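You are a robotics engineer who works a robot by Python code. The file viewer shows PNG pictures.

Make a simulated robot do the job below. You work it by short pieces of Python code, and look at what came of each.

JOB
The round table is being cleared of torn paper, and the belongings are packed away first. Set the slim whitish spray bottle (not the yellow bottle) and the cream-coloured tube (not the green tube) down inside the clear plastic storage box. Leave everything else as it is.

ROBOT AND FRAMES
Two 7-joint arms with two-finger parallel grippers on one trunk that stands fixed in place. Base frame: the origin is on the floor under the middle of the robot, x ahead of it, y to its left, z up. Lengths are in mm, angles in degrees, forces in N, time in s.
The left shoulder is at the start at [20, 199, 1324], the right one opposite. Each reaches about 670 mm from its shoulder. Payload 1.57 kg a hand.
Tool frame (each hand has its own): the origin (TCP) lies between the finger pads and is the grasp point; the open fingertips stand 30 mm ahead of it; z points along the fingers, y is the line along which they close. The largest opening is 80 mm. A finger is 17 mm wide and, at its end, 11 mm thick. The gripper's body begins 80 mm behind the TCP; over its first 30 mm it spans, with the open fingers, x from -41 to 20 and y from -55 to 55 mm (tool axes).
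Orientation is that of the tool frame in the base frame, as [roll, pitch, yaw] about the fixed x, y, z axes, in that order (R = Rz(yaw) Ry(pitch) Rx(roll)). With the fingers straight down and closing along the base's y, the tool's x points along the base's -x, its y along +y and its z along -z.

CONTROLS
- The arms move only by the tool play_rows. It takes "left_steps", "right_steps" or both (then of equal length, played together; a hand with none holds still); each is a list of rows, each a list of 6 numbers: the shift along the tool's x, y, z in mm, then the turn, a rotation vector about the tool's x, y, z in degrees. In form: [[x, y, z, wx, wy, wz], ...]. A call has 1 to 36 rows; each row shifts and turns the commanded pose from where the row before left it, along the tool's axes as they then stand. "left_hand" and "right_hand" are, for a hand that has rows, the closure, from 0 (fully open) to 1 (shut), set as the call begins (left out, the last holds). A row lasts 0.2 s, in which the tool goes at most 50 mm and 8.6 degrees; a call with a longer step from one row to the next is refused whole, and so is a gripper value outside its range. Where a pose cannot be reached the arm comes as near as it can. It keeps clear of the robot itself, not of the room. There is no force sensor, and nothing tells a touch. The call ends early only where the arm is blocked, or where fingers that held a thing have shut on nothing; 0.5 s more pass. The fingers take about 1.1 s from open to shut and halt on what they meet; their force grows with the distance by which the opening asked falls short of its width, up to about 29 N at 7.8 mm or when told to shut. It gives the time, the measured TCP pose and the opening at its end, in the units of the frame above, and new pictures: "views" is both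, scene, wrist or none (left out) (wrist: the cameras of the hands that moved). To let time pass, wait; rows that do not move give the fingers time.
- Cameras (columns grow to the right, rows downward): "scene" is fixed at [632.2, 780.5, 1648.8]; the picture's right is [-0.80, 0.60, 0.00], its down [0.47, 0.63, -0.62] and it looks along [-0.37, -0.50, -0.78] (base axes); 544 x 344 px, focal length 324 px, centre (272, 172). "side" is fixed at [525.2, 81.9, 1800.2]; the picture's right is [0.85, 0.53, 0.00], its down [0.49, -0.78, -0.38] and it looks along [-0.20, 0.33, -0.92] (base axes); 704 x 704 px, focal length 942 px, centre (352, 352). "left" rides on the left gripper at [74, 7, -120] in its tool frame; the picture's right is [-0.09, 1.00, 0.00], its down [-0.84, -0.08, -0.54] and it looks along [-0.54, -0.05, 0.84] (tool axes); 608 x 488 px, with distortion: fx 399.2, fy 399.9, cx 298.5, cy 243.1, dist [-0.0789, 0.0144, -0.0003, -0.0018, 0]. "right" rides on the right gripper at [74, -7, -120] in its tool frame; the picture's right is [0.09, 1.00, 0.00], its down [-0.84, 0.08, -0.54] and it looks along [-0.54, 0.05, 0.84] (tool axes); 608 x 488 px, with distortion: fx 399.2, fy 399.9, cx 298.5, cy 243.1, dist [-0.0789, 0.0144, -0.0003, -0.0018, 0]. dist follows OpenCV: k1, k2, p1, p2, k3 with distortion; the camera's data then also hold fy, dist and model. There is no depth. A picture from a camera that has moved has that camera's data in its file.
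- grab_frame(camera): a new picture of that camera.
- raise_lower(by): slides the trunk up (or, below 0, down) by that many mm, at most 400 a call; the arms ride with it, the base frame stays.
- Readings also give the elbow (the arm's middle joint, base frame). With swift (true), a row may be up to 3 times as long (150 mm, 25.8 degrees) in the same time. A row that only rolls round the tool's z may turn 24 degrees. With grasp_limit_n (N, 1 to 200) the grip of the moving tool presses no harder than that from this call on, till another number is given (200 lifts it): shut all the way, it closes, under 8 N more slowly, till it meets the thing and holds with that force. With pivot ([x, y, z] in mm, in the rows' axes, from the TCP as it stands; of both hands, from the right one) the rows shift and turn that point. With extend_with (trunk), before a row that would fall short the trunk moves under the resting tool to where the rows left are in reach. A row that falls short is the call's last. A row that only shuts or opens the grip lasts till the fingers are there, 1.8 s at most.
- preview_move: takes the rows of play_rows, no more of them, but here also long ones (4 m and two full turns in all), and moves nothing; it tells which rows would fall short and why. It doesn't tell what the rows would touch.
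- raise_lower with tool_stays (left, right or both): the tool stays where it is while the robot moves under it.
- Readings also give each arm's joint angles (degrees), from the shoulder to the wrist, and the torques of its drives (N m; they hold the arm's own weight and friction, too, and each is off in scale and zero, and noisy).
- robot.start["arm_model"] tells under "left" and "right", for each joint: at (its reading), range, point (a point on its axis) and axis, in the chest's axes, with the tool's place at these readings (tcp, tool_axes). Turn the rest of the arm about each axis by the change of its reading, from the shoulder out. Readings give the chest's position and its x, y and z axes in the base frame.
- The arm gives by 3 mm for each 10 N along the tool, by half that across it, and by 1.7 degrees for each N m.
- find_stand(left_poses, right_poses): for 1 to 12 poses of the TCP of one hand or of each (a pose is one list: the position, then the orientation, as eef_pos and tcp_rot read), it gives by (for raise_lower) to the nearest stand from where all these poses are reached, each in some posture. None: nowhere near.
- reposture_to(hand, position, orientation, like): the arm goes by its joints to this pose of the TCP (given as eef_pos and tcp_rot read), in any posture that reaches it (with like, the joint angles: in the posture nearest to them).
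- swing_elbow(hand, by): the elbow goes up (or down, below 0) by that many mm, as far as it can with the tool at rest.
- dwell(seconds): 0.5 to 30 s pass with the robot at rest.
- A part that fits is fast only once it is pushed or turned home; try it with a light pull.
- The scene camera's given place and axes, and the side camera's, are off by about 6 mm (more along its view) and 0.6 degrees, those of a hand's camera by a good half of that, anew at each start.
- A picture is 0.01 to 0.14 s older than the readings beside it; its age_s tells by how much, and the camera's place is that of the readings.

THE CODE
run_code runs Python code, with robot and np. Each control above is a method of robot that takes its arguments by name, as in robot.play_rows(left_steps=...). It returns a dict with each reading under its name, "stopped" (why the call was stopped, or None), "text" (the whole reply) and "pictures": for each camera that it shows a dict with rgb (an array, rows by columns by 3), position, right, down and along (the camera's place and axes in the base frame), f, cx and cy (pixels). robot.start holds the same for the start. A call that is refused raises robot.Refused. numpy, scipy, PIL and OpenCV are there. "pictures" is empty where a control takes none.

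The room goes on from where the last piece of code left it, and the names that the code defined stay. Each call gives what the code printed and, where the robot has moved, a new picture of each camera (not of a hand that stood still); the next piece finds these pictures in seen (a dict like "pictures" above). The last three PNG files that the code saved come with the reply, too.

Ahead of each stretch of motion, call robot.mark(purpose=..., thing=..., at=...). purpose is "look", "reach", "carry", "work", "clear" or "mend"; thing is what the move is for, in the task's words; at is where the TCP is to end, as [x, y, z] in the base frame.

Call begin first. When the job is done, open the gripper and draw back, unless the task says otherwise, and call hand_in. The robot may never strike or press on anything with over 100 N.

Request:
begin()

```text
The code runs in /workdir/runs/start0.
clock: 0.0
left_eef_pos: [283.2, 320.1, 1143.5]
left_tcp_rot: [-180.0, 0.0, 180.0]
left_width: 80.1
left_joint angles: [43.6, 69.7, -27.2, 115.1, 83.8, -112.4, 35.9]
left_joint torques: [5.37, 3.71, 3.8, 1.01, 0.01, -0.04, 0.07]
left_elbow: [101.8, 420.2, 1271.6]
right_eef_pos: [293.6, 24.4, 1208.6]
right_tcp_rot: [-180.0, 0.0, -180.0]
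right_width: 80.2
right_joint angles: [88.7, 0.5, -65.9, 88.8, 88.1, -114.0, 87.6]
right_joint torques: [8.65, 0.14, 3.46, 0.26, -0.03, 0.03, 0.01]
right_elbow: [260.3, -176.4, 1330.6]
trunk travel left (down, up): [-699.0, 541.0]
chest position: [0.6, 0.1, 1324.0]
chest axes: [[1.0, 0.0, 0.0], [0.0, 1.0, 0.0], [0.0, 0.0, 1.0]]
at 0 s; pictures: scene, right, left, side
```

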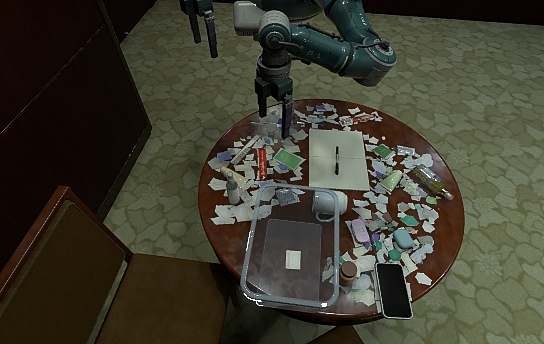

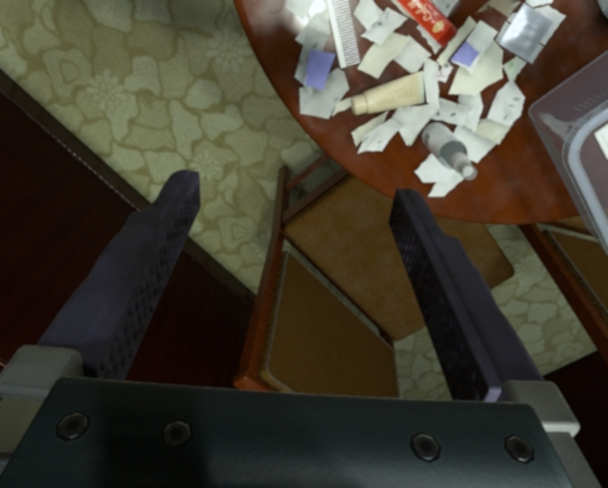

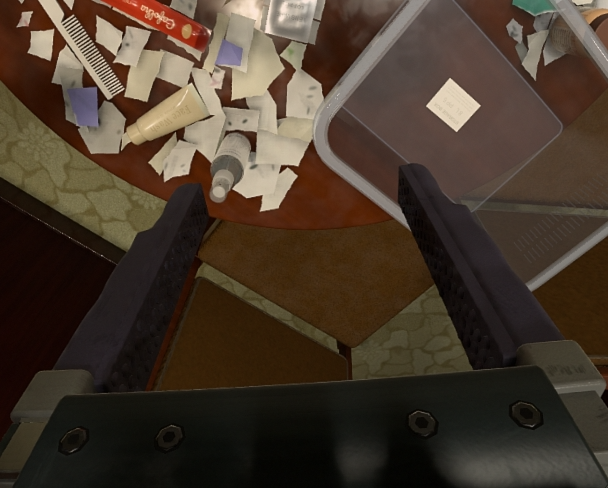

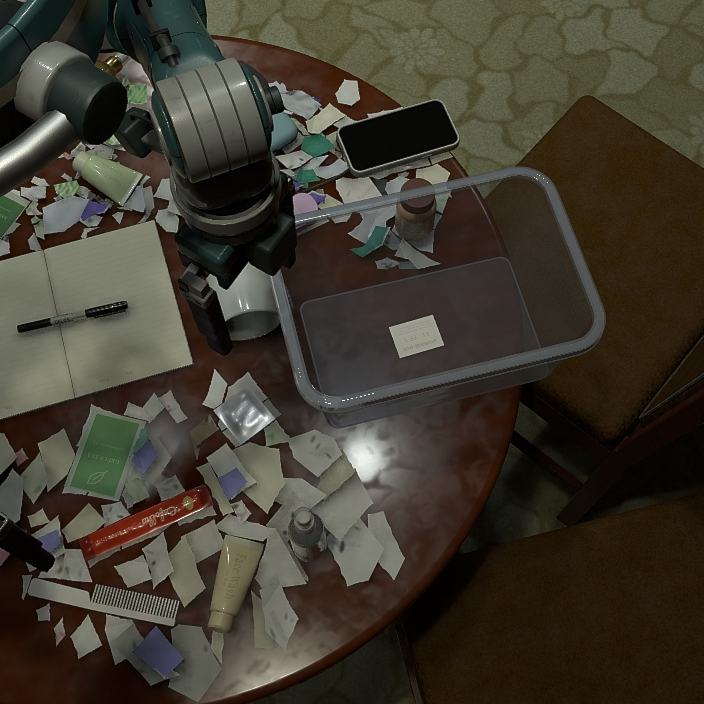

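```python
import numpy as np, cv2
from PIL import Image
S=robot.start
print(S.keys())
P0=S['pictures']
for k,p in P0.items():
    print(k,{a:(b if a!='rgb' else b.shape) for a,b in p.items()})
print(S['arm_model'])
def crop(p,x0,y0,x1,y1,s,name,grid=20,gamma=1.0):
    im=p['rgb'][y0:y1,x0:x1]
    im=(255*(im/255.)**gamma).astype(np.uint8)
    im=cv2.resize(im,None,fx=s,fy=s,interpolation=cv2.INTER_CUBIC)
    im=np.ascontiguousarray(im)
    if grid:
        for x in range((x0//grid+1)*grid,x1,grid):
            X=int((x-x0+0.5)*s)
            cv2.line(im,(X,0),(X,8),(255,255,0),1); cv2.putText(im,str(x),(X-12,20),0,0.4,(255,255,0),1)
            for y in range((y0//grid+1)*grid,y1,grid):
                cv2.circle(im,(X,int((y-y0+0.5)*s)),1,(0,255,255),-1)
        for y in range((y0//grid+1)*grid,y1,grid):
            Y=int((y-y0+0.5)*s)
            cv2.line(im,(0,Y),(8,Y),(255,255,0),1); cv2.putText(im,str(y),(10,Y+4),0,0.4,(255,255,0),1)
    Image.fromarray(im).save(name)
crop(P0['side'],180,480,360,660,5,'a.png',gamma=0.7)
crop(P0['left'],100,60,300,230,5,'b.png')
crop(P0['right'],320,50,510,210,5,'c.png')
```

```text
dict_keys(['stopped', 'text', 'clock', 'left_eef_pos', 'left_tcp_rot', 'left_width', 'left_joint angles', 'left_joint torques', 'left_elbow', 'right_eef_pos', 'right_tcp_rot', 'right_width', 'right_joint angles', 'right_joint torques', 'right_elbow', 'trunk travel left (down, up)', 'chest position', 'chest axes', 'pictures', 'arm_model'])
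scene {'position': array([ 632.2,  780.5, 1648.8]), 'right': array([-0.801 ,  0.5986,  0.    ]), 'down': array([ 0.4697,  0.6286, -0.6199]), 'along': array([-0.3711, -0.4965, -0.7847]), 'f': 324.4, 'cx': 272.0, 'cy': 172.0, 'age_s': 0.098, 'rgb': (344, 544, 3)}
right {'position': array([ 220.3,   15.6, 1329.7]), 'right': array([-0.0921,  0.9958,  0.    ]), 'down': array([0.8375, 0.0774, 0.541 ]), 'along': array([ 0.5386,  0.0498, -0.8411]), 'f': 399.2, 'cx': 298.5, 'cy': 243.1, 'fy': 399.9, 'dist': array([-0.0789,  0.0144, -0.0003, -0.0018,  0.    ]), 'model': 'radial', 'age_s': 0.043, 'rgb': (488, 608, 3)}
left {'position': array([ 209.3,  327.4, 1264.7]), 'right': array([0.0911, 0.9958, 0.0021]), 'down': array([ 0.8363, -0.0777,  0.5428]), 'along': array([ 0.5407, -0.0477, -0.8399]), 'f': 399.2, 'cx': 298.5, 'cy': 243.1, 'fy': 399.9, 'dist': array([-0.0789,  0.0144, -0.0003, -0.0018,  0.    ]), 'model': 'radial', 'age_s': 0.04, 'rgb': (488, 608, 3)}
side {'position': array([ 525.2,   81.9, 1800.2]), 'right': array([0.8504, 0.5262, 0.    ]), 'down': array([ 0.4857, -0.7849, -0.3848]), 'along': array([-0.2025,  0.3272, -0.923 ]), 'f': 941.9, 'cx': 352.0, 'cy': 352.0, 'age_s': 0.125, 'rgb': (704, 704, 3)}
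{'left': {'at': [43.6, 69.67, -27.21, 115.11, 83.82, -112.39, 35.87], 'range': [[-66.0, 170.0], [-23.0, 147.0], [-147.0, 147.0], [2.0, 144.0], [-164.0, 164.0], [-115.0, 115.0], [-172.0, 172.0]], 'point': [[20.0, 137.8, 0.0], [20.0, 198.9, 0.0], [37.2, 266.2, -18.1], [101.9, 419.1, -52.3], [171.0, 401.3, -27.9], [283.5, 319.9, 29.3], [283.5, 319.9, -25.7]], 'axis': [[0.0, -1.0, 0.0], [0.7241, 0.0, 0.6897], [-0.2397, -0.9377, 0.2516], [0.244, -0.309, -0.9192], [-0.7491, 0.5419, -0.381], [-0.586, -0.8103, -0.0003], [-0.0002, -0.0002, 1.0]], 'slides': [False, False, False, False, False, False, False], 'tcp': [283.5, 319.9, -180.7], 'tool_axes': [[-1.0, 0.0001, -0.0002], [0.0001, 1.0, 0.0002], [0.0002, 0.0002, -1.0]]}, 'right': {'at': [88.74, 0.49, -65.92, 88.83, 88.09, -114.04, 87.61], 'range': [[-66.0, 170.0], [-23.0, 147.0], [-147.0, 147.0], [2.0, 144.0], [-164.0, 164.0], [-115.0, 115.0], [-172.0, 172.0]], 'point': [[20.0, -137.8, 0.0], [20.0, -198.9, 0.0], [91.7, -199.6, -1.6], [259.6, -177.1, 5.4], [288.4, -113.3, 33.4], [294.0, 23.7, 94.6], [294.0, 23.7, 39.6]], 'axis': [[0.0, -1.0, 0.0], [-0.022, 0.0, -0.9998], [0.9997, -0.0086, -0.022], [0.0166, -0.4081, 0.9128], [0.0372, 0.9125, 0.4073], [0.9992, -0.0408, 0.0002], [0.0002, -0.0001, -1.0]], 'slides': [False, False, False, False, False, False, False], 'tcp': [294.0, 23.7, -115.4], 'tool_axes': [[-1.0, -0.0009, -0.0002], [-0.0009, 1.0, -0.0001], [0.0002, -0.0001, -1.0]]}}
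at 0 s; pictures: a.png, b.png, c.png
```

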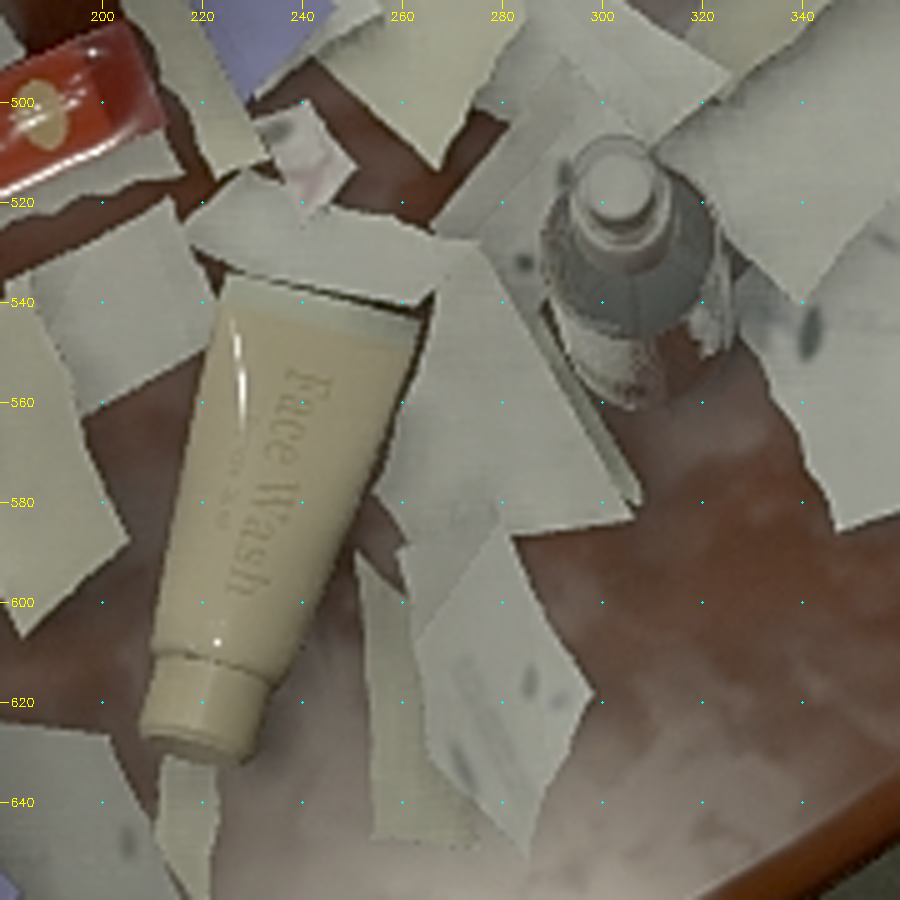

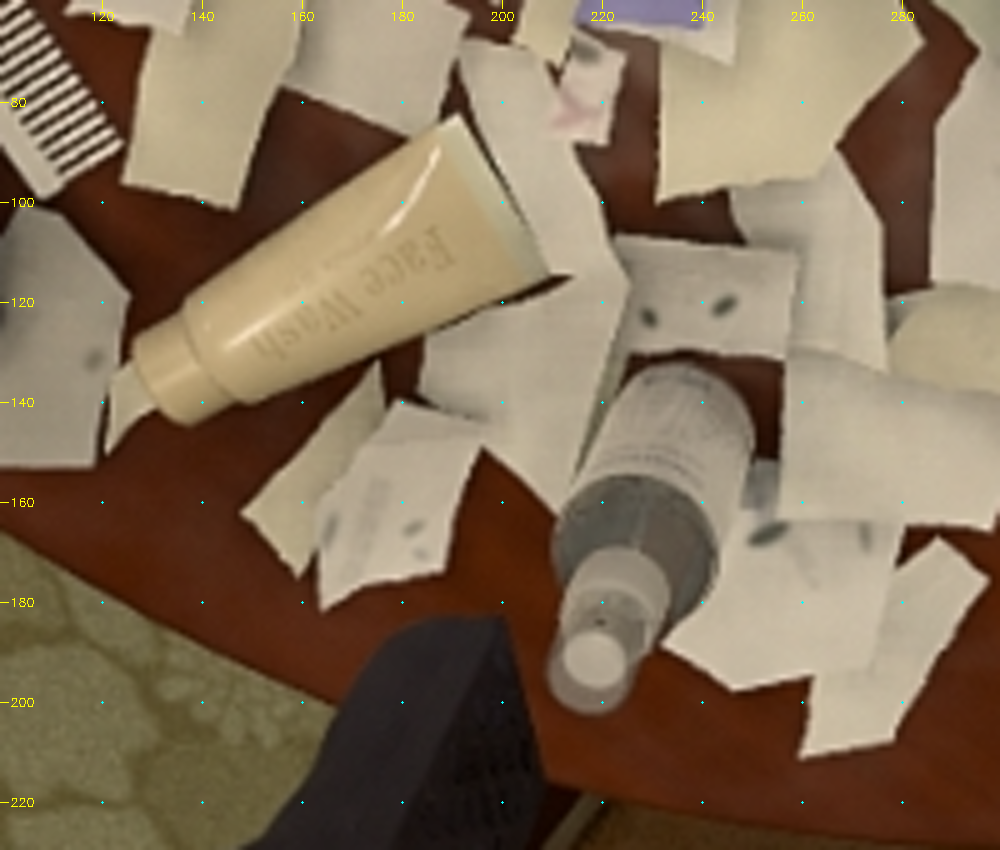

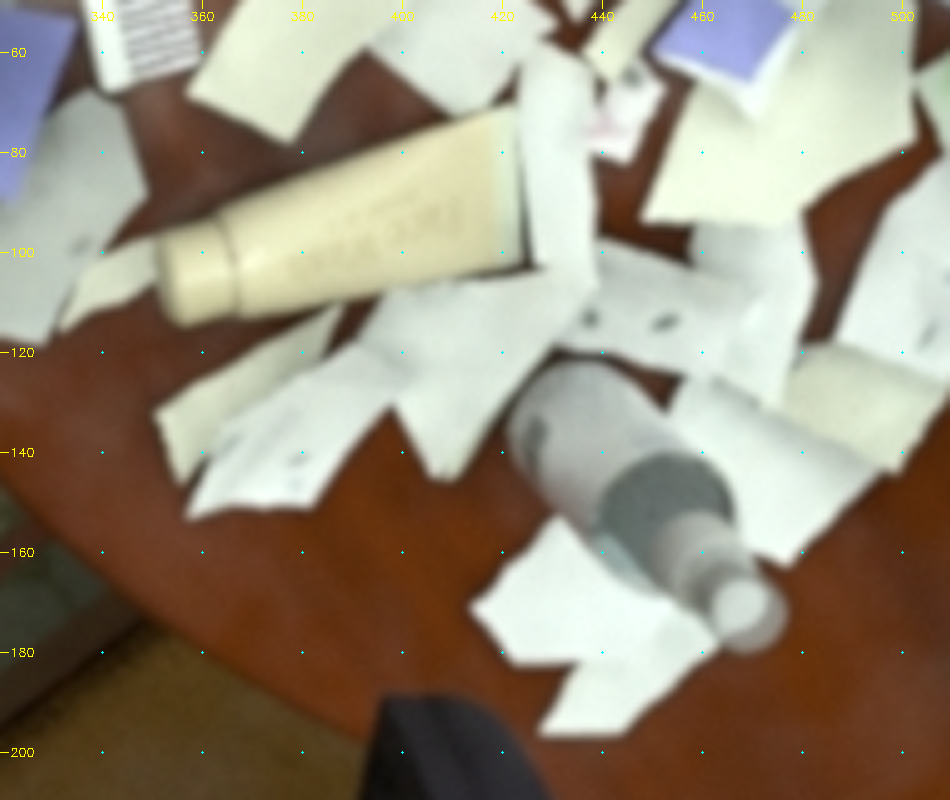

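```python
def ray(p,u,v):
    K=np.array([[p['f'],0,p['cx']],[0,p.get('fy',p['f']),p['cy']],[0,0,1.]])
    d=np.array(p.get('dist',np.zeros(5)),float)
    n=cv2.undistortPoints(np.array([[[u,v]]],float),K,d)[0,0]
    r=n[0]*np.array(p['right'])+n[1]*np.array(p['down'])+np.array(p['along'])
    return np.array(p['position'],float),r/np.linalg.norm(r)
def proj(p,X):
    X=np.atleast_2d(np.array(X,float))-p['position']
    c=np.stack([X@p['right'],X@p['down'],X@p['along']],1)
    K=np.array([[p['f'],0,p['cx']],[0,p.get('fy',p['f']),p['cy']],[0,0,1.]])
    d=np.array(p.get('dist',np.zeros(5)),float)
    return cv2.projectPoints(c,np.zeros(3),np.zeros(3),K,d)[0][:,0].squeeze()
def tri(obs):
    A=np.zeros((3,3));b=np.zeros(3)
    for p,(u,v) in obs:
        o,r=ray(p,u,v);M=np.eye(3)-np.outer(r,r);A+=M;b+=M@o
    X=np.linalg.solve(A,b)
    return X,[np.round(proj(p,X)-uv,1) for p,uv in obs]
def onz(p,u,v,z):
    o,r=ray(p,u,v);return o+r*(z-o[2])/r[2]
np.set_printoptions(precision=1,suppress=True)
sd=lambda x,y:(180+x/5-0.5,480+y/5-0.5)
lf=lambda x,y:(100+x/5-0.5,60+y/5-0.5)
rt=lambda x,y:(320+x/5-0.5,50+y/5-0.5)
feat={
'crimpA':dict(side=sd(226,274),left=lf(458,113),right=rt(516,104)),
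'crimpB':dict(side=sd(421,319),left=lf(552,277),right=rt(524,262)),
'spot1':dict(side=sd(525,263),left=lf(649,317),right=rt(589,319)),
'spot2':dict(side=sd(279,130),left=lf(587,52),right=rt(631,77)),
'corner1':dict(side=sd(440,171),left=lf(659,202),right=rt(643,219)),
'corner2':dict(side=sd(23,637),left=lf(123,183),right=rt(188,94)),
'corner3':dict(side=sd(129,541),left=lf(236,208),right=rt(291,142)),
'corner4':dict(side=sd(594,694),left=lf(443,571),right=rt(313,505)),
'corner5':dict(side=sd(526,857),left=lf(322,611),right=rt(187,518)),
'spot3':dict(side=sd(530,683),left=lf(414,528),right=rt(298,458)),
'spot4':dict(side=sd(128,842),left=lf(95,359),right=rt(82,243)),
'nozzle':dict(side=sd(617,184),left=lf(594,659),right=rt(740,606)),
'captop':dict(side=sd(615,178),left=lf(590,674),right=rt(749,615)),
}
for k,o in feat.items():
    print(k,*tri([(P0[c],uv) for c,uv in o.items()]), tri([(P0[c],uv) for c,uv in o.items() if c!='side'])[0])
crop(P0['side'],250,150,620,440,3,'a.png',gamma=0.7)
crop(P0['left'],300,0,608,310,3,'b.png',gamma=0.8)
crop(P0['scene'],195,140,375,330,5,'c.png',gamma=0.7)
```

```text
crimpA [292.4 190.8 760.9] [array([ 0.1, -0.2]), array([0.1, 0.8]), array([-0. , -0.8])] [292.4 190.9 761. ]
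crimpB [334.3 204.9 757.7] [array([-0.1,  0.4]), array([0.1, 0.5]), array([ 0.4, -0.6])] [334.5 204.7 757. ]
spot1 [347.2 227.4 758. ] [array([0.1, 0.4]), array([0.1, 0.9]), array([ 0.4, -1. ])] [347.6 227.4 757. ]
spot2 [282.7 223.5 754.2] [array([-0.2,  0.6]), array([0.3, 0.7]), array([ 0.5, -0.8])] [282.9 223.2 753.5]
corner1 [319.  235.1 757.4] [array([-0.1, -0.1]), array([0.2, 0.7]), array([-0. , -0.6])] [318.8 235.1 757.8]
corner2 [299.8 102.9 758.6] [array([0.1, 0.4]), array([0.1, 0.6]), array([ 0.4, -0.8])] [300.1 102.5 757.5]
corner3 [308.3 131.5 763.4] [array([0. , 0.1]), array([0.2, 0.8]), array([ 0.2, -0.9])] [308.4 131.4 763.1]
corner4 [410.5 158.4 757.7] [array([ 0.3, -0.3]), array([0. , 0.7]), array([-0.1, -0.8])] [410.5 158.6 757.7]
corner5 [417.4 122.1 759.6] [array([0.6, 0.6]), array([-0.4,  0.4]), array([ 0.6, -0.8])] [418.8 121.8 757. ]
spot3 [397.7 152.6 755.4] [array([0.2, 0.5]), array([-0.2,  0.3]), array([ 0.4, -0.6])] [398.5 152.4 753.8]
spot4 [342.8  80.1 755.5] [array([0. , 0.4]), array([0. , 0.3]), array([ 0.4, -0.4])] [343.2  79.8 754.4]
nozzle [377.7 230.5 895.8] [array([0.4, 0.5]), array([-0.2,  0.8]), array([ 0.6, -1.2])] [378.6 230.5 894.4]
captop [377.8 230.5 901.7] [array([0.6, 0.4]), array([-0.4,  0.5]), array([ 0.6, -0.9])] [378.8 230.6 900.3]
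at 0 s; pictures: a.png, b.png, c.png
```

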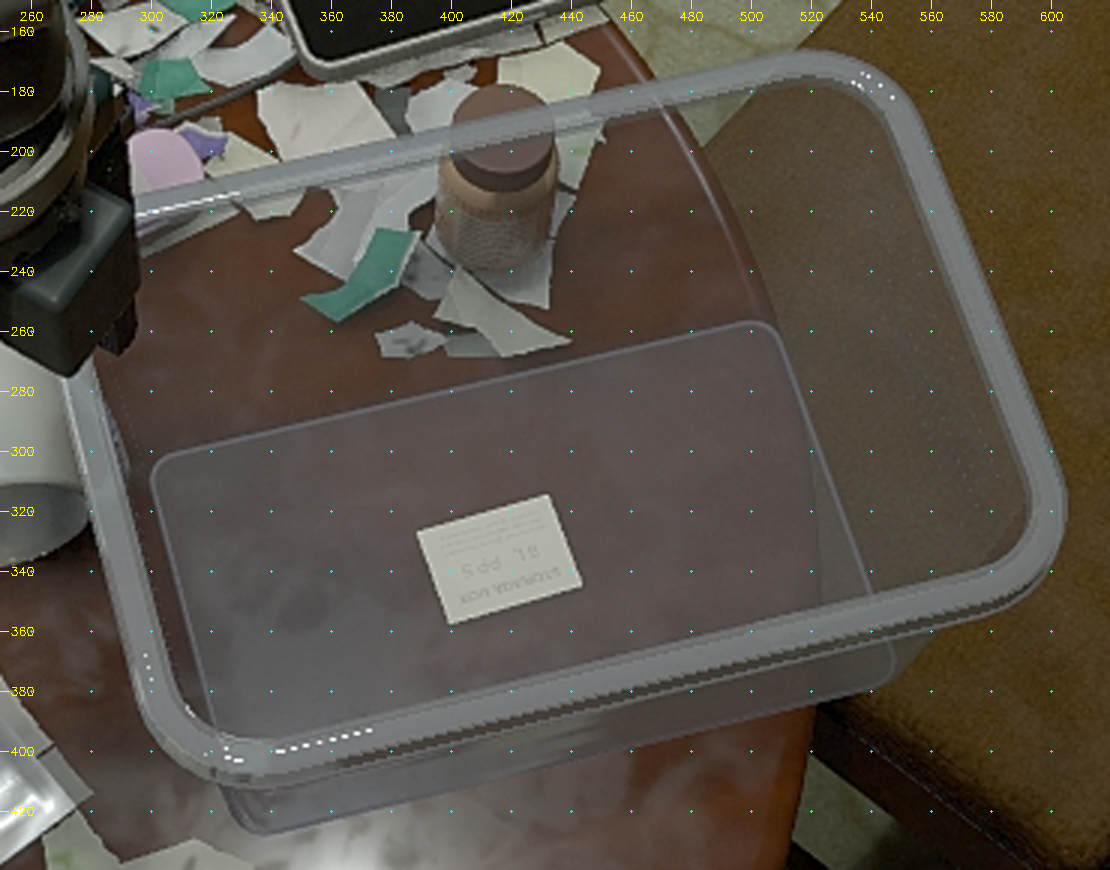

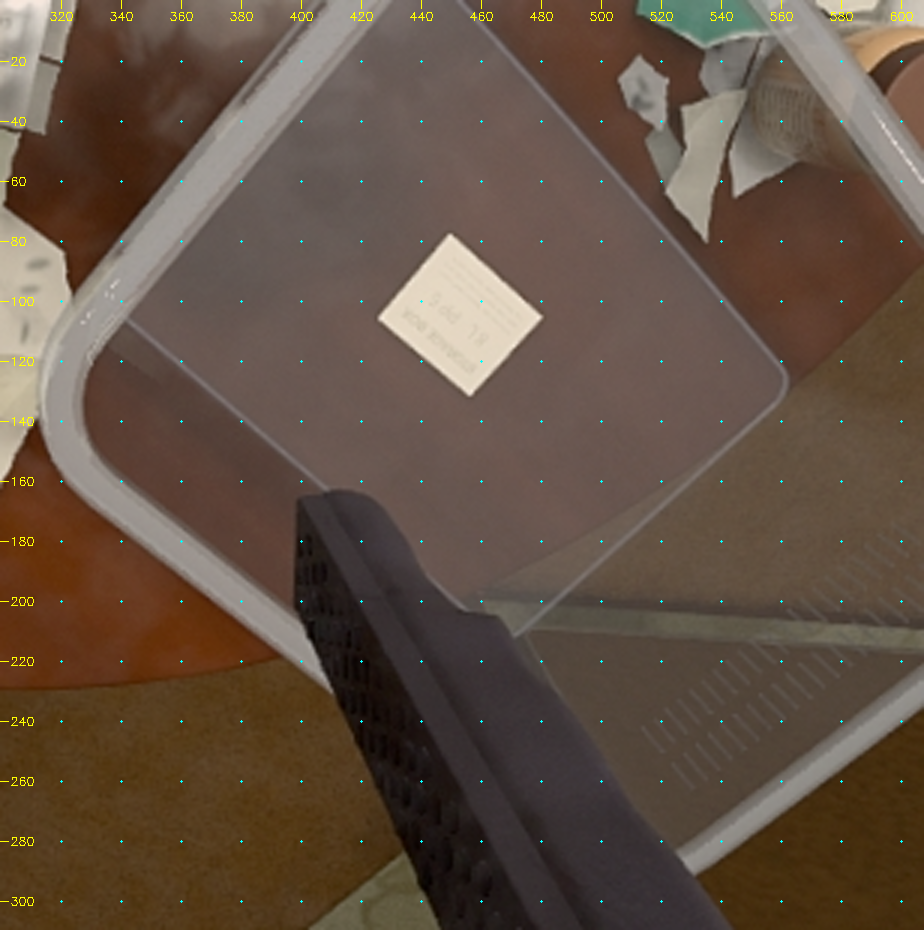

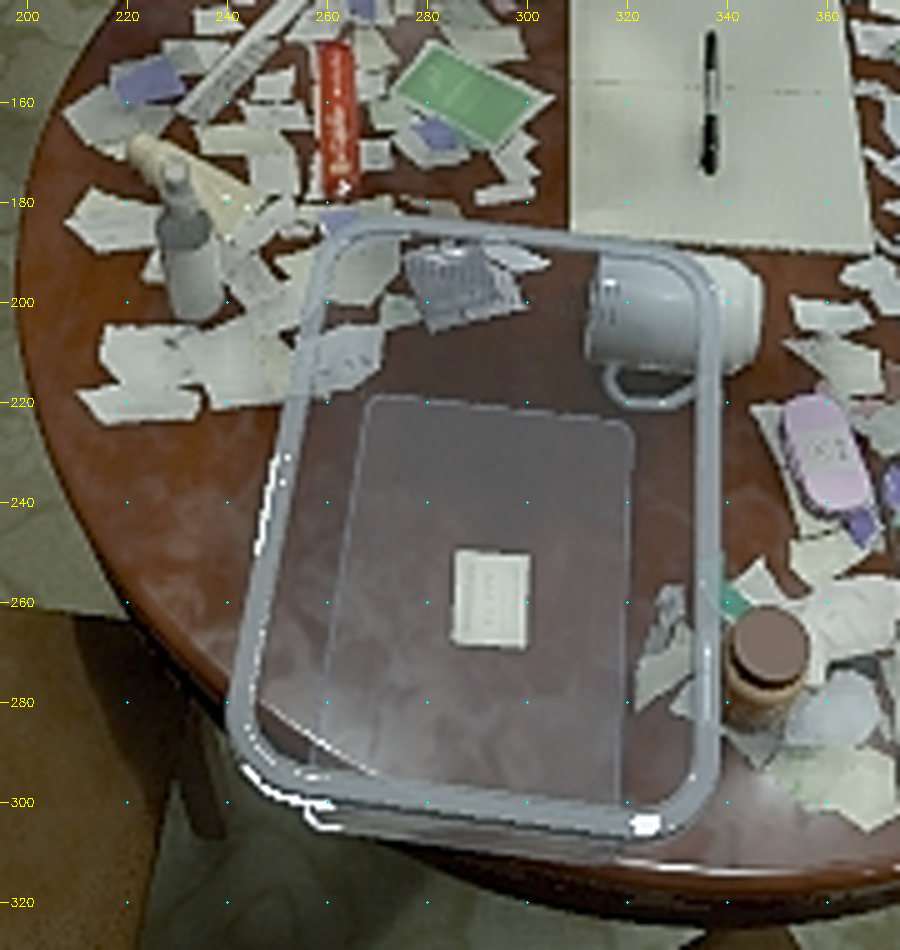

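```python
sd2=lambda x,y:(250+x/3-0.5,150+y/3-0.5)
lf2=lambda x,y:(300+x/3-0.5,0+y/3-0.5)
sc2=lambda x,y:(195+x/5-0.5,140+y/5-0.5)
lab={'l1':dict(side=sd2(416,532),left=lf2(450,233),scene=sc2(530,553)),
'l2':dict(side=sd2(548,494),left=lf2(543,317),scene=sc2(528,648)),
'l3':dict(side=sd2(583,585),left=lf2(470,397),scene=sc2(451,645)),
'l4':dict(side=sd2(449,624),left=lf2(377,318),scene=sc2(454,550))}
for k,o in lab.items():
    print(k,*tri([(P0[c],uv) for c,uv in o.items()]), tri([(P0[c],uv) for c,uv in o.items() if c!='scene'])[0])
print('floor')
for q in [(148,458),(770,316),(902,682),(236,840)]:
    print(onz(P0['side'],*sd2(*q),757))
# rim fit
from scipy.optimize import least_squares
rim_side=[(200,196),(350,162),(600,106),(740,77),(940,175),(990,295),(1030,400),(900,603),(700,650),(450,712),(320,743),(140,630),(110,510),(90,430)]
rim_left=[(330,30),(200,185),(130,270),(130,530),(250,625),(760,825),(880,725),(830,75),(900,180)]
rim_sc=[(450,229),(580,243),(709,400),(707,600),(706,720),(560,812),(400,796),(248,650),(272,500),(305,340)]
def rr(X,c,a,hx,hy,r=30):
    d=X[:2]-c; u=np.array([np.cos(a),np.sin(a)]); v=np.array([-u[1],u[0]])
    q=np.array([abs(d@u)-hx+r,abs(d@v)-hy+r])
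    return np.linalg.norm(np.maximum(q,0))+min(max(q),0)-r
def res(x,use=('side','left','scene')):
    out=[]
    for c,f,pts in (('side',sd2,rim_side),('left',lf2,rim_left),('scene',sc2,rim_sc)):
        if c in use:
            for q in pts: out.append(rr(onz(P0[c],*f(*q),x[5]),x[:2],x[2],x[3],x[4]))
    return out
for use in [('side','left','scene'),('side','left')]:
    r=least_squares(res,[350,500,0.8,160,100,900],args=(use,));print(r.x,np.degrees(r.x[2]),np.array(r.fun))
# tube
print('tube')
for nm,o in {'capend':dict(side=sd(195,744),left=lf(157,387),right=rt(168,280)),'shoulder':dict(side=sd(214,670),left=lf(218,352),right=rt(230,265))}.items():
    print(nm,*tri([(P0[c],uv) for c,uv in o.items()]))
for z in (768,):
    print([onz(P0['side'],*sd(*q),z) for q in [(153,652),(275,682),(140,728),(252,756)]])
    print([onz(P0['left'],*lf(*q),z) for q in [(186,300),(252,403),(131,345),(188,427)]])
print('bottle')
print(tri([(P0['side'],sd(630,250)),(P0['left'],lf(636,555)),(P0['right'],rt(668,518))]))
print(onz(P0['left'],*lf(686,432),755),onz(P0['right'],*rt(573,421),755))
print(np.linalg.norm(onz(P0['side'],*sd(541,250),845)-onz(P0['side'],*sd(718,245),845)),np.linalg.norm(onz(P0['left'],*lf(553,545),845)-onz(P0['left'],*lf(719,565),845)))
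```

```text
l1 [316.1 502.8 756.4] [array([-0.2,  0.2]), array([-1.5,  2. ]), array([1., 0.])] [314.9 506.  750.4]
l2 [353.3 546.3 755.4] [array([0.2, 0.3]), array([-1.7,  1.9]), array([ 1.2, -0. ])] [352.2 549.2 751. ]
l3 [386.2 518.7 754.6] [array([0.7, 0.9]), array([-1.6,  1.7]), array([ 1.5, -0.1])] [384.6 520.7 752.5]
l4 [349.  474.9 755.7] [array([0.4, 1.1]), array([-1.5,  2.3]), array([ 1.6, -0.1])] [347.3 477.5 752. ]
floor
[206.  473.7 757. ]
[391.3 665.7 757. ]
[513.2 548.3 757. ]
[324.1 354.3 757. ]
[361.4 511.2   0.8 159.5 107.9 912.1] 45.83056570846234 [ 0.8  1.4  2.2  1.6  1.3  2.4  2.1 -2.9 -3.  -2.  -1.9  1.4  1.6  1.7
  3.3  3.1  2.8  2.3  2.2  1.9 -2.8  3.3  2.3 -6.8 -7.1 -3.8 -4.  -4.
 -3.6 -1.4  0.8  2.9  1.6]
[359.7 511.7   0.8 161.1 108.3 912.3] 46.403264357540706 [-0.2 -0.2 -0.4 -1.4  1.   1.6  0.8 -0.7 -1.5 -1.4 -1.7 -0.5 -0.8 -1.
  0.6  0.9  0.9  2.4  2.9  0.4 -3.7  1.8  0.4]
tube
capend [346.5 103.2 774.3] [array([-0.4,  0.8]), array([0.2, 0.2]), array([ 0.6, -0.2])]
shoulder [340.9 119.2 770.4] [array([ 0.5, -0.2]), array([-0.2,  0.6]), array([ 0. , -0.8])]
[array([326.8, 115. , 768. ]), array([352.5, 123.6, 768. ]), array([333.5, 100.8, 768. ]), array([356.9, 108.5, 768. ])]
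[array([327.1, 114.3, 768. ]), array([354.8, 123.6, 768. ]), array([336.7,  96.8, 768. ]), array([359.3, 105.1, 768. ])]
bottle
(array([377.7, 230.6, 840. ]), [array([ 0.4, -0.7]), array([-0.3,  0.2]), array([-0.4, -0.3])])
[378.  231.2 755. ] [379.1 231.5 755. ]
36.06520300332951 37.32443615754975
at 0 s; pictures: none, as the robot has not moved
```

```python
from scipy.spatial.transform import Rotation as Rot, Slerp
pts=np.array([onz(P0['side'],*q,753)[:2] for q in [(230,37),(350,75),(480,190),(520,370),(480,510),(400,618),(260,695)]]+[onz(P0['scene'],*q,753)[:2] for q in [(464,210),(440,155),(380,112),(320,98),(250,113)]])
r=least_squares(lambda x:np.linalg.norm(pts-x[:2],axis=1)-x[2],[100,400,450]);print(r.x,r.fun)
def ori(az_x,lean):
    # tool x points (horizontally) to az_x; the wrist leans toward az_x by lean
    h=np.array([np.cos(np.radians(az_x)),np.sin(np.radians(az_x)),0]);up=np.array([0,0,1.]);l=np.radians(lean)
    z=-(np.cos(l)*up+np.sin(l)*h);x=np.cos(l)*h-np.sin(l)*up
    return Rot.from_matrix(np.stack([x,np.cross(z,x),z],1))
BC=np.array([359.5,511.]);U=np.array([np.cos(np.radians(46)),np.sin(np.radians(46))]);V=np.array([-U[1],U[0]])
box=lambda u,v,z:np.r_[BC+u*U+v*V,z]
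pose=lambda p,R:[float(a) for a in list(p)+list(R.as_euler('xyz',degrees=True))]
Rb=ori(190,30);Rb2=ori(222,30)
pb=np.array([378,230.8,818])-10*Rb.as_matrix()[:,2]
pb2=box(45,0,821)-10*Rb2.as_matrix()[:,2]
Rt=ori(109,8);Rt2=ori(136,8)
pt=np.array([337,129,789.]);pt2=box(-62,-25,792)
L=[pose(pb,Rb),pose(pb+[0,0,190],Rb),pose(pb2+[0,0,190],Rb2),pose(pb2,Rb2),pose(pt,Rt),pose(pt2+[0,0,190],Rt2),pose(pt2,Rt2)]
print(np.array(L))
print(robot.find_stand(left_poses=L)['text'])
crop(P0['scene'],160,0,420,150,4,'a.png',gamma=0.6)
crop(P0['side'],0,0,330,380,3,'b.png',gamma=0.6)
for z in (1324,1200,1100,1000,900,755,0): print(z,proj(P0['scene'],[0,0,z]),proj(P0['scene'],[-200,0,z]))
```

```text
[ 79.5 358.8 443.2] [ 5.5  0.1  0.9 -5.5 -3.2  3.5  0.6  0.7 -0.5 -6.9  0.9  3.9]
[[ 373.1  229.9  826.7 -180.    30.  -170. ]
 [ 373.1  229.9 1016.7 -180.    30.  -170. ]
 [ 387.   540.  1019.7 -180.    30.  -138. ]
 [ 387.   540.   829.7 -180.    30.  -138. ]
 [ 337.   129.   789.   180.     8.   109. ]
 [ 334.4  449.   982.  -180.     8.   136. ]
 [ 334.4  449.   792.  -180.     8.   136. ]]
by: None
1324 [286.5 -44.8] [340. -60.]
1200 [285.    2.4] [333.7 -14.7]
1100 [284.1  34.1] [329.4  16.2]
1000 [283.2  61.5] [325.7  43. ]
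900 [282.5  85.3] [322.4  66.6]
755 [281.6 114.8] [318.3  96. ]
0 [278.6 211.7] [304.5 194.9]
at 0 s; pictures: scene, side, a.png, b.png
```

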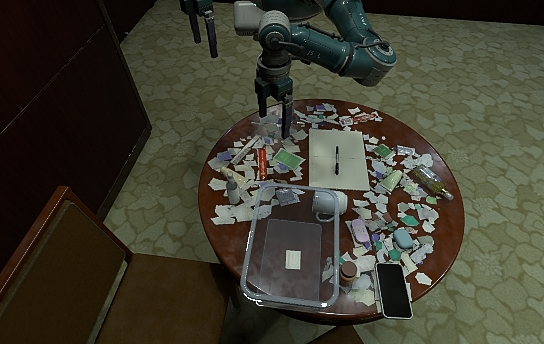

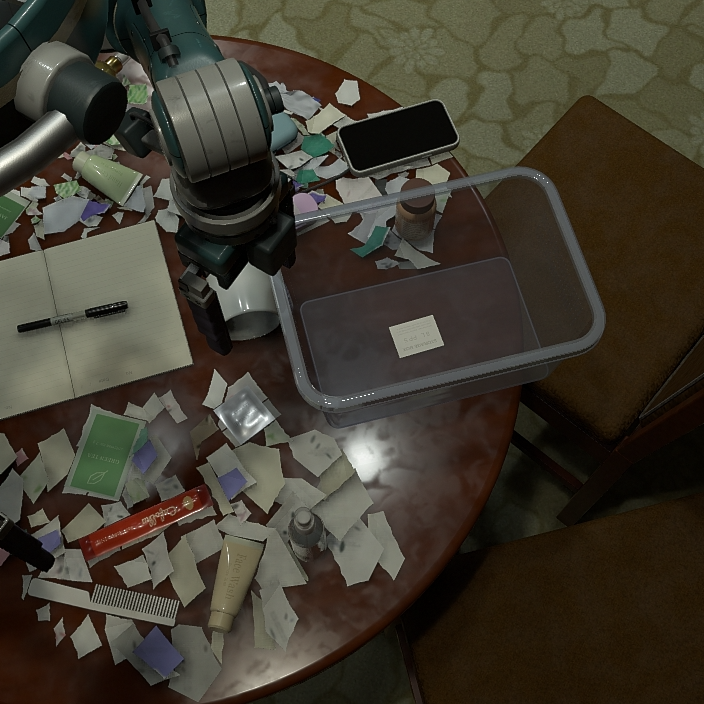

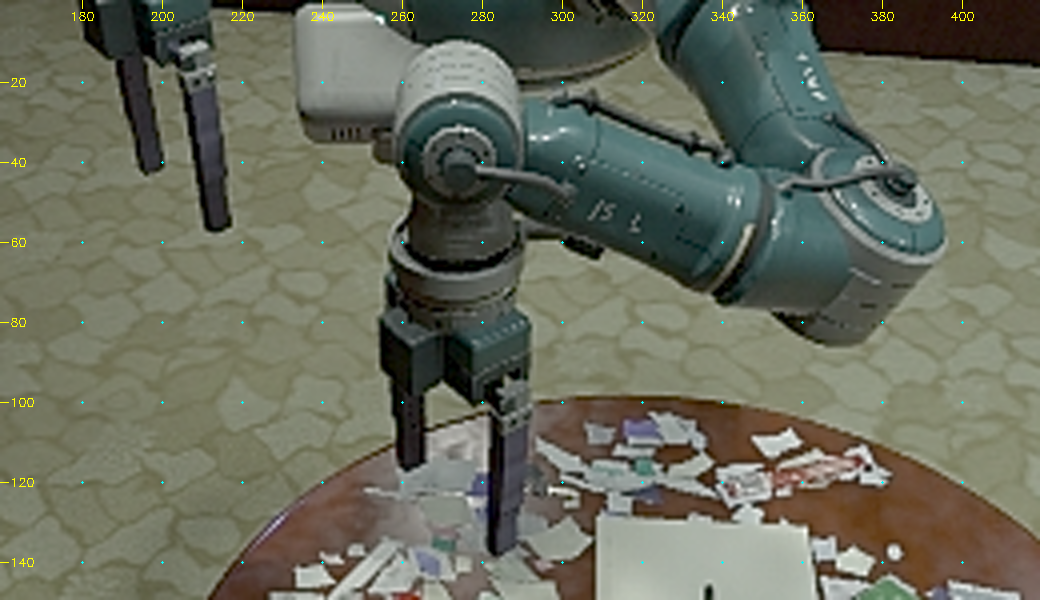

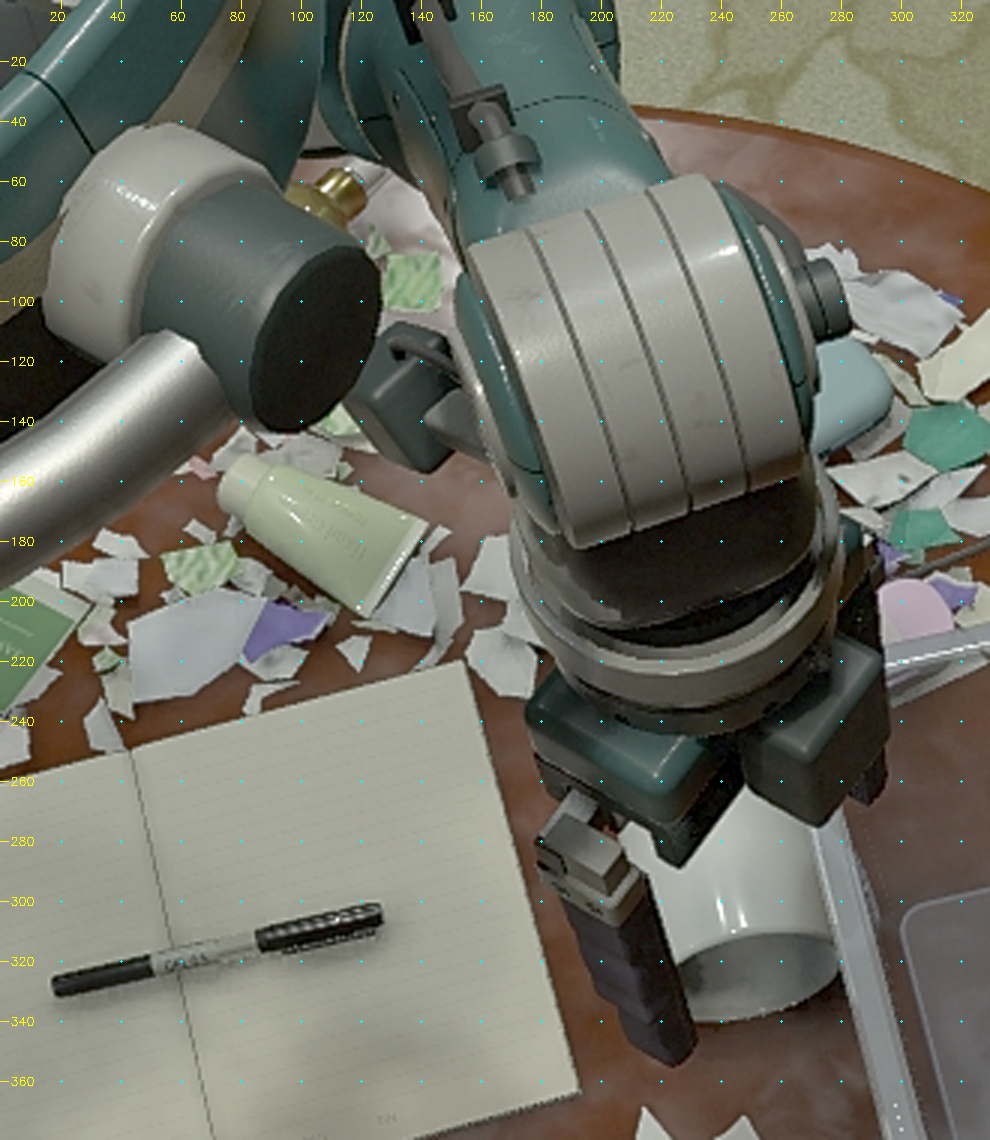

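```python
for l in L: print(np.array(l),robot.find_stand(left_poses=[l])['text'])
AM=S['arm_model']
def fk(q,side='left',chest=(0.6,0.1,1324.)):
    m=AM[side];R=np.eye(3);t=np.zeros(3);pts=[]
    for i in range(7):
        p=np.array(m['point'][i]);a=np.array(m['axis'][i])
        pts.append(R@p+t+chest)
        Ri=Rot.from_rotvec(a/np.linalg.norm(a)*np.radians(q[i]-m['at'][i])).as_matrix()
        t=R@(p-Ri@p)+t;R=R@Ri
    return R@np.array(m['tcp'])+t+chest,Rot.from_matrix(R@np.array(m['tool_axes']).T),np.array(pts)
RG=np.array(AM['left']['range'])
def ik(p,R,q0,h,w=0.01):
    def f(q):
        a,b,_=fk(q,chest=(0.6,0.1,h))
        return np.r_[a-p,(b*R.inv()).as_rotvec()*300,w*(q-q0)]
    r=least_squares(f,np.clip(q0,RG[:,0]+1.1,RG[:,1]-1.1),bounds=(RG[:,0]+1,RG[:,1]-1))
    return r.x,np.linalg.norm(r.fun[:6])
for h in (1174,1134):
    q=np.array(S['left_joint angles'])
    for l in L:
        q,e=ik(np.array(l[:3]),Rot.from_euler('xyz',l[3:],degrees=True),q,h)
        print(h,q,round(e,1),fk(q,chest=(0.6,0.1,h))[2][3])
```

```text
[ 373.1  229.9  826.7 -180.    30.  -170. ] by: -100.0
[ 373.1  229.9 1016.7 -180.    30.  -170. ] by: 0.0
[ 387.   540.  1019.7 -180.    30.  -138. ] by: -100.0
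[ 387.   540.   829.7 -180.    30.  -138. ] by: -300.0
[337. 129. 789. 180.   8. 109.] by: -200.0
[ 334.4  449.   982.  -180.     8.   136. ] by: -100.0
[ 334.4  449.   792.  -180.     8.   136. ] by: -300.0
1174 [ 21.6  46.4 -44.7 112.6  22.2 -76.7  59. ] 0.0 [ 103.5  359.5 1014.9]
1174 [  48.9   47.5  -32.9  127.6   50.  -111.9   58.7] 0.0 [ 164.6  365.8 1077.3]
1174 [ 47.3  69.8 -22.2  75.2  52.  -86.3  32.4] 0.0 [ 104.5  420.2 1129.6]
1174 [ 27.6  57.2 -25.6  58.2  45.6 -54.2  34.3] 0.0 [ 106.   393.9 1061.6]
1174 [ 39.6  32.7 -60.1  92.3  52.6 -81.6 -22.6] 0.0 [ 166.9  309.1 1017.7]
1174 [ 54.   73.1 -36.9  74.1  81.3 -99.2 -48.3] 0.0 [ 101.4  423.3 1141.1]
1174 [ 34.9  58.6 -41.3  53.2  77.6 -69.5 -60.5] 0.0 [ 116.4  394.2 1070.8]
1134 [ 25.7  48.8 -42.9 119.   27.5 -83.9  59.3] 0.0 [112.  367.3 988.2]
1134 [  61.6   49.5  -37.6  125.5   59.4 -114.    62. ] 0.0 [ 178.   370.5 1072.6]
1134 [ 62.7  71.1 -33.1  72.9  54.4 -90.8  31. ] 0.0 [ 111.6  420.7 1111.7]
1134 [ 33.4  66.5 -37.2  66.2  53.5 -56.7  40.4] 0.0 [  98.4  412.2 1053.8]
1134 [ 48.2  37.  -65.7  99.1  60.  -83.8 -16.6] 0.0 [ 181.1  323.8 1005.2]
1134 [  68.    73.2  -45.    72.4   82.4 -105.2  -47.9] 0.0 [ 108.   422.7 1118.6]
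1134 [ 40.8  66.7 -50.3  62.6  84.1 -71.2 -54.9] 0.0 [ 107.2  410.7 1059.1]
at 0 s; pictures: scene, side
```

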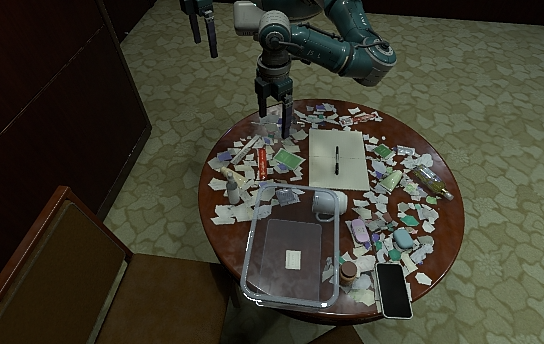

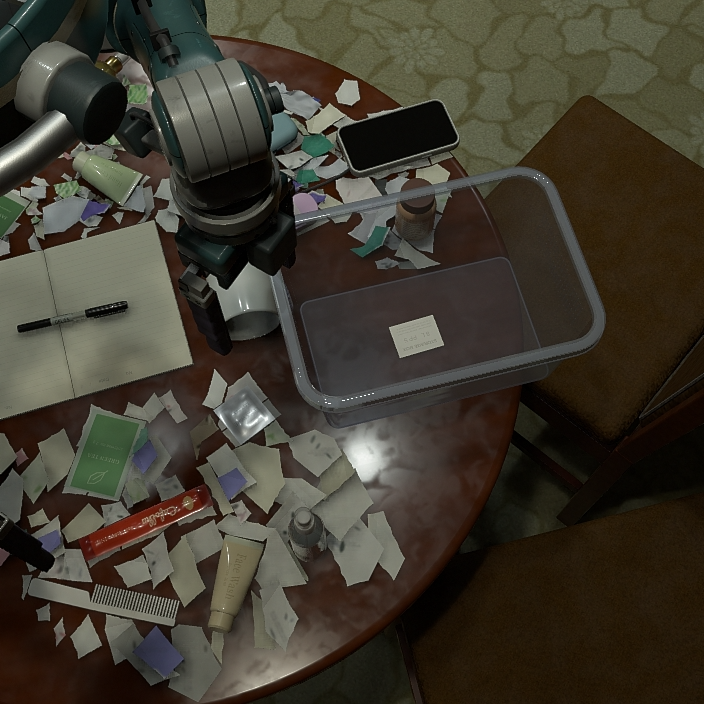

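```python
from scipy.interpolate import BSpline
ST=dict(S)
def cur():
    return np.array(ST['left_eef_pos'],float),Rot.from_euler('xyz',ST['left_tcp_rot'],degrees=True)
def path(wps,vmax=36,wmax=6.5,blend=50,acc=12,vend=None):
    # wps: list of (pos,Rot) ; rounded corners, eased speed; gives poses per row
    P=[np.array(w[0],float) for w in wps];R0=wps[0][1]
    k=vmax/wmax*180/np.pi
    X=[np.r_[p,(w[1]*R0.inv()).as_rotvec()*k] for p,w in zip(P,wps)]
    pts=[X[0]]
    bl=blend if hasattr(blend,'__len__') else [blend]*len(X)
    for i in range(1,len(X)-1):
        a,b=X[i-1]-X[i],X[i+1]-X[i]
        fa=min(0.5 if i>1 else 0.9,bl[i-1]/np.linalg.norm(a[:3]));fb=min(0.5 if i<len(X)-2 else 0.9,bl[i-1]/np.linalg.norm(b[:3]))
        for t in np.linspace(0,1,20): pts.append((1-t)**2*(X[i]+a*fa)+2*t*(1-t)*X[i]+t*t*(X[i]+b*fb))
    pts.append(X[-1]);pts=np.array(pts)
    d=np.diff(pts,axis=0);s=np.r_[0,np.cumsum(np.maximum(np.linalg.norm(d[:,:3],axis=1),np.linalg.norm(d[:,3:],axis=1))+1e-9)]
    dec=vend or acc
    for n in range(1,200):
        i=np.arange(n);v=np.minimum(vmax,np.minimum(acc*(i+0.7),dec*(n-i-0.4)))
        if v.sum()>=s[-1]:break
    ss=np.cumsum(v)/v.sum()*s[-1]
    Y=np.stack([np.interp(ss,s,pts[:,j]) for j in range(6)],1)
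    return [(y[:3],Rot.from_rotvec(y[3:]/k)*R0) for y in Y]
def rows(start,poses):
    p,R=start;out=[]
    for q,Q in poses:
        out.append([float(a) for a in np.r_[R.inv().apply(q-p),(R.inv()*Q).as_rotvec(degrees=True)]]);p,R=q,Q
    return out
def bx(x0,x1,y0,y1,z0,z1,n=5):
    return np.array([[x,y,z] for x in np.linspace(x0,x1,n) for y in np.linspace(y0,y1,n) for z in np.linspace(z0,z1,n)])
def handpts(w=80):
    return np.vstack([bx(-9,9,w/2,w/2+15,-80,30,6),bx(-9,9,-w/2-15,-w/2,-80,30,6),bx(-41,20,-55,55,-125,-80,7),bx(-40,40,-42,42,-245,-125),bx(55,100,-18,32,-150,-106)])
def boxclear(W):
    d=W[:,:2]-BC;u=d@U;v=d@V;z=W[:,2];zc=np.clip(z,755,914);f=(zc-755)/159
    hx=134+f*(158-134);hy=85+f*(105-85);r=10+20*f
    q=np.stack([abs(u)-hx+r,abs(v)-hy+r],1)
    sdist=np.linalg.norm(np.maximum(q,0),axis=1)+np.minimum(q.max(1),0)-r
    wall=np.hypot(sdist,z-zc)
    q=np.stack([abs(u)-161+33,abs(v)-108+33],1)
    sr=np.linalg.norm(np.maximum(q,0),axis=1)+np.minimum(q.max(1),0)-33
    return min(wall.min(),(np.hypot(sr,z-909)-8).min())
def clear(poses,pts): return np.array([boxclear(R.apply(pts)+p) for p,R in poses])
def show(r):
    ST.update(r)
    for k in ('stopped','clock','left_eef_pos','left_tcp_rot','left_width','left_joint angles','left_joint torques','left_elbow','right_eef_pos','chest position'): print(k,r.get(k))
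def go(poses,**kw):
    r=robot.play_rows(left_steps=rows(cur(),poses),**kw);show(r);return r
robot.mark(purpose='reach',thing='slim whitish spray bottle',at=[float(a) for a in pb])
r=robot.raise_lower(by=-150);show(r)
zb=Rb.as_matrix()[:,2]
pp=path([cur(),(pb-150*zb,Rb),(pb-85*zb,Rb)])
print(len(pp),clear(pp,handpts()))
print(robot.preview_move(left_steps=rows(cur(),pp+[(pb,Rb)]))['text'])
```

```text
stopped None
clock 2.6
left_eef_pos [283.5, 320.5, 993.3]
left_tcp_rot [-180.0, 0.0, 180.0]
left_width 80.1
left_joint angles [43.7, 69.6, -27.2, 115.1, 83.8, -112.5, 35.9]
left_joint torques [5.01, 4.17, 3.66, 0.95, -0.08, 0.05, 0.02]
left_elbow [102.6, 418.0, 1120.4]
right_eef_pos [293.6, 24.8, 1059.0]
chest position [-0.8, -0.4, 1174.0]
9 [44.5 40.5 36.  34.1 37.5 43.  47.8 48.1 48.6]
every row is in reach
at 3 s; pictures: scene, right, left, side
```

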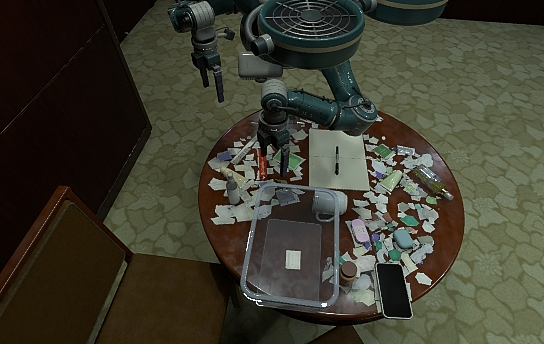

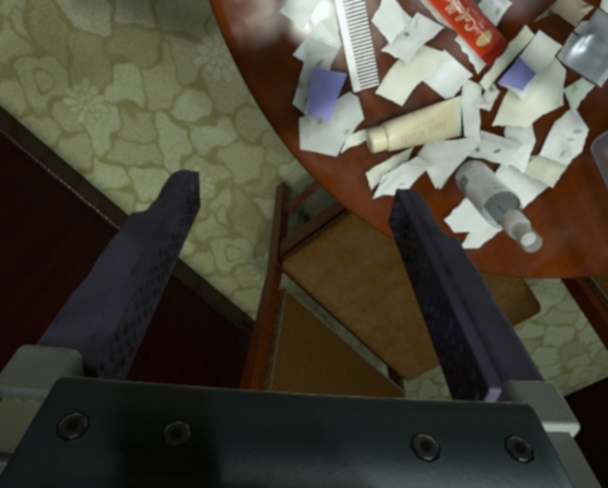

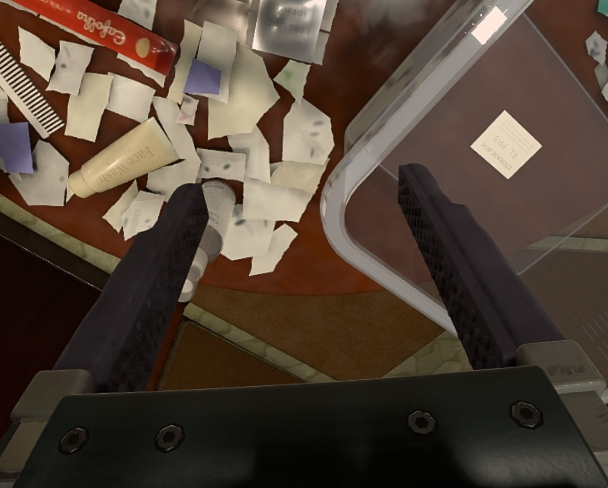

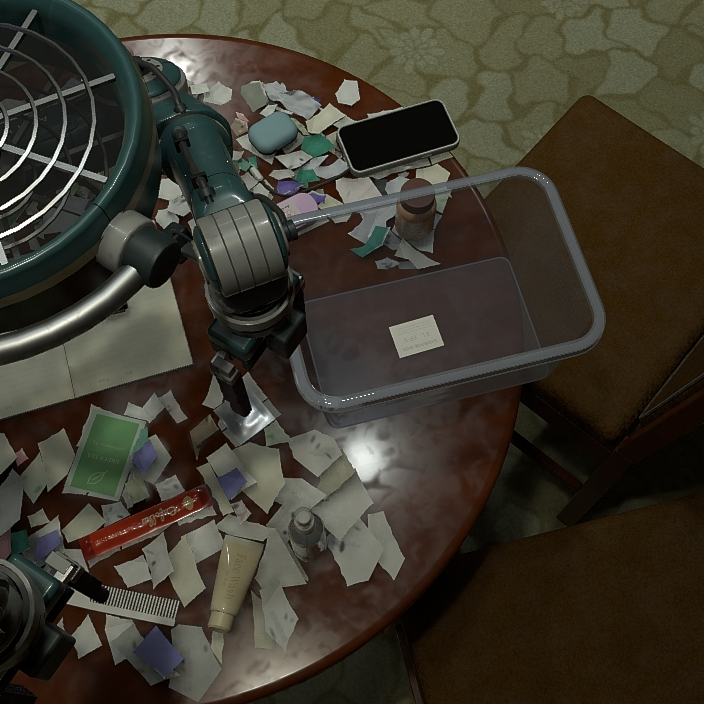

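```python
P1=dict(seen)
robot.mark(purpose='reach',thing='slim whitish spray bottle',at=[float(a) for a in pb])
r=go(pp,left_hand=0,views='wrist')
pl=r['pictures']['left']
def overlay(p,sets,name,s=2,gamma=0.8,roi=None):
    im=(255*(p['rgb']/255.)**gamma).astype(np.uint8)
    im=np.ascontiguousarray(cv2.resize(im,None,fx=s,fy=s,interpolation=cv2.INTER_CUBIC))
    for X in sets:
        for u,v in np.atleast_2d(proj(p,X)):
            if abs(u)<2000 and abs(v)<2000: cv2.circle(im,(int((u+.5)*s),int((v+.5)*s)),1,(0,255,0),-1)
    if roi: im=im[roi[1]*s:roi[3]*s,roi[0]*s:roi[2]*s]
    Image.fromarray(im).save(name)
circ=lambda c,r,z:np.array([[c[0]+r*np.cos(a),c[1]+r*np.sin(a),z] for a in np.linspace(0,2*np.pi,40)])
cb=(378,230.8)
overlay(pl,[circ(cb,18,755),circ(cb,18,840),circ(cb,8,901)],'a.png')
```

```text
stopped None
clock 4.9
left_eef_pos [331.2, 221.4, 900.0]
left_tcp_rot [179.7, 29.7, -170.0]
left_width 80.1
left_joint angles [30.0, 56.6, -48.3, 134.3, 31.9, -91.3, 70.2]
left_joint torques [4.65, 2.94, 3.57, 2.7, -0.44, 0.2, 0.11]
left_elbow [109.6, 388.2, 1054.3]
right_eef_pos [294.5, 24.6, 1058.8]
chest position [-0.1, 0.3, 1172.8]
at 5 s; pictures: scene, left, side, a.png
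```

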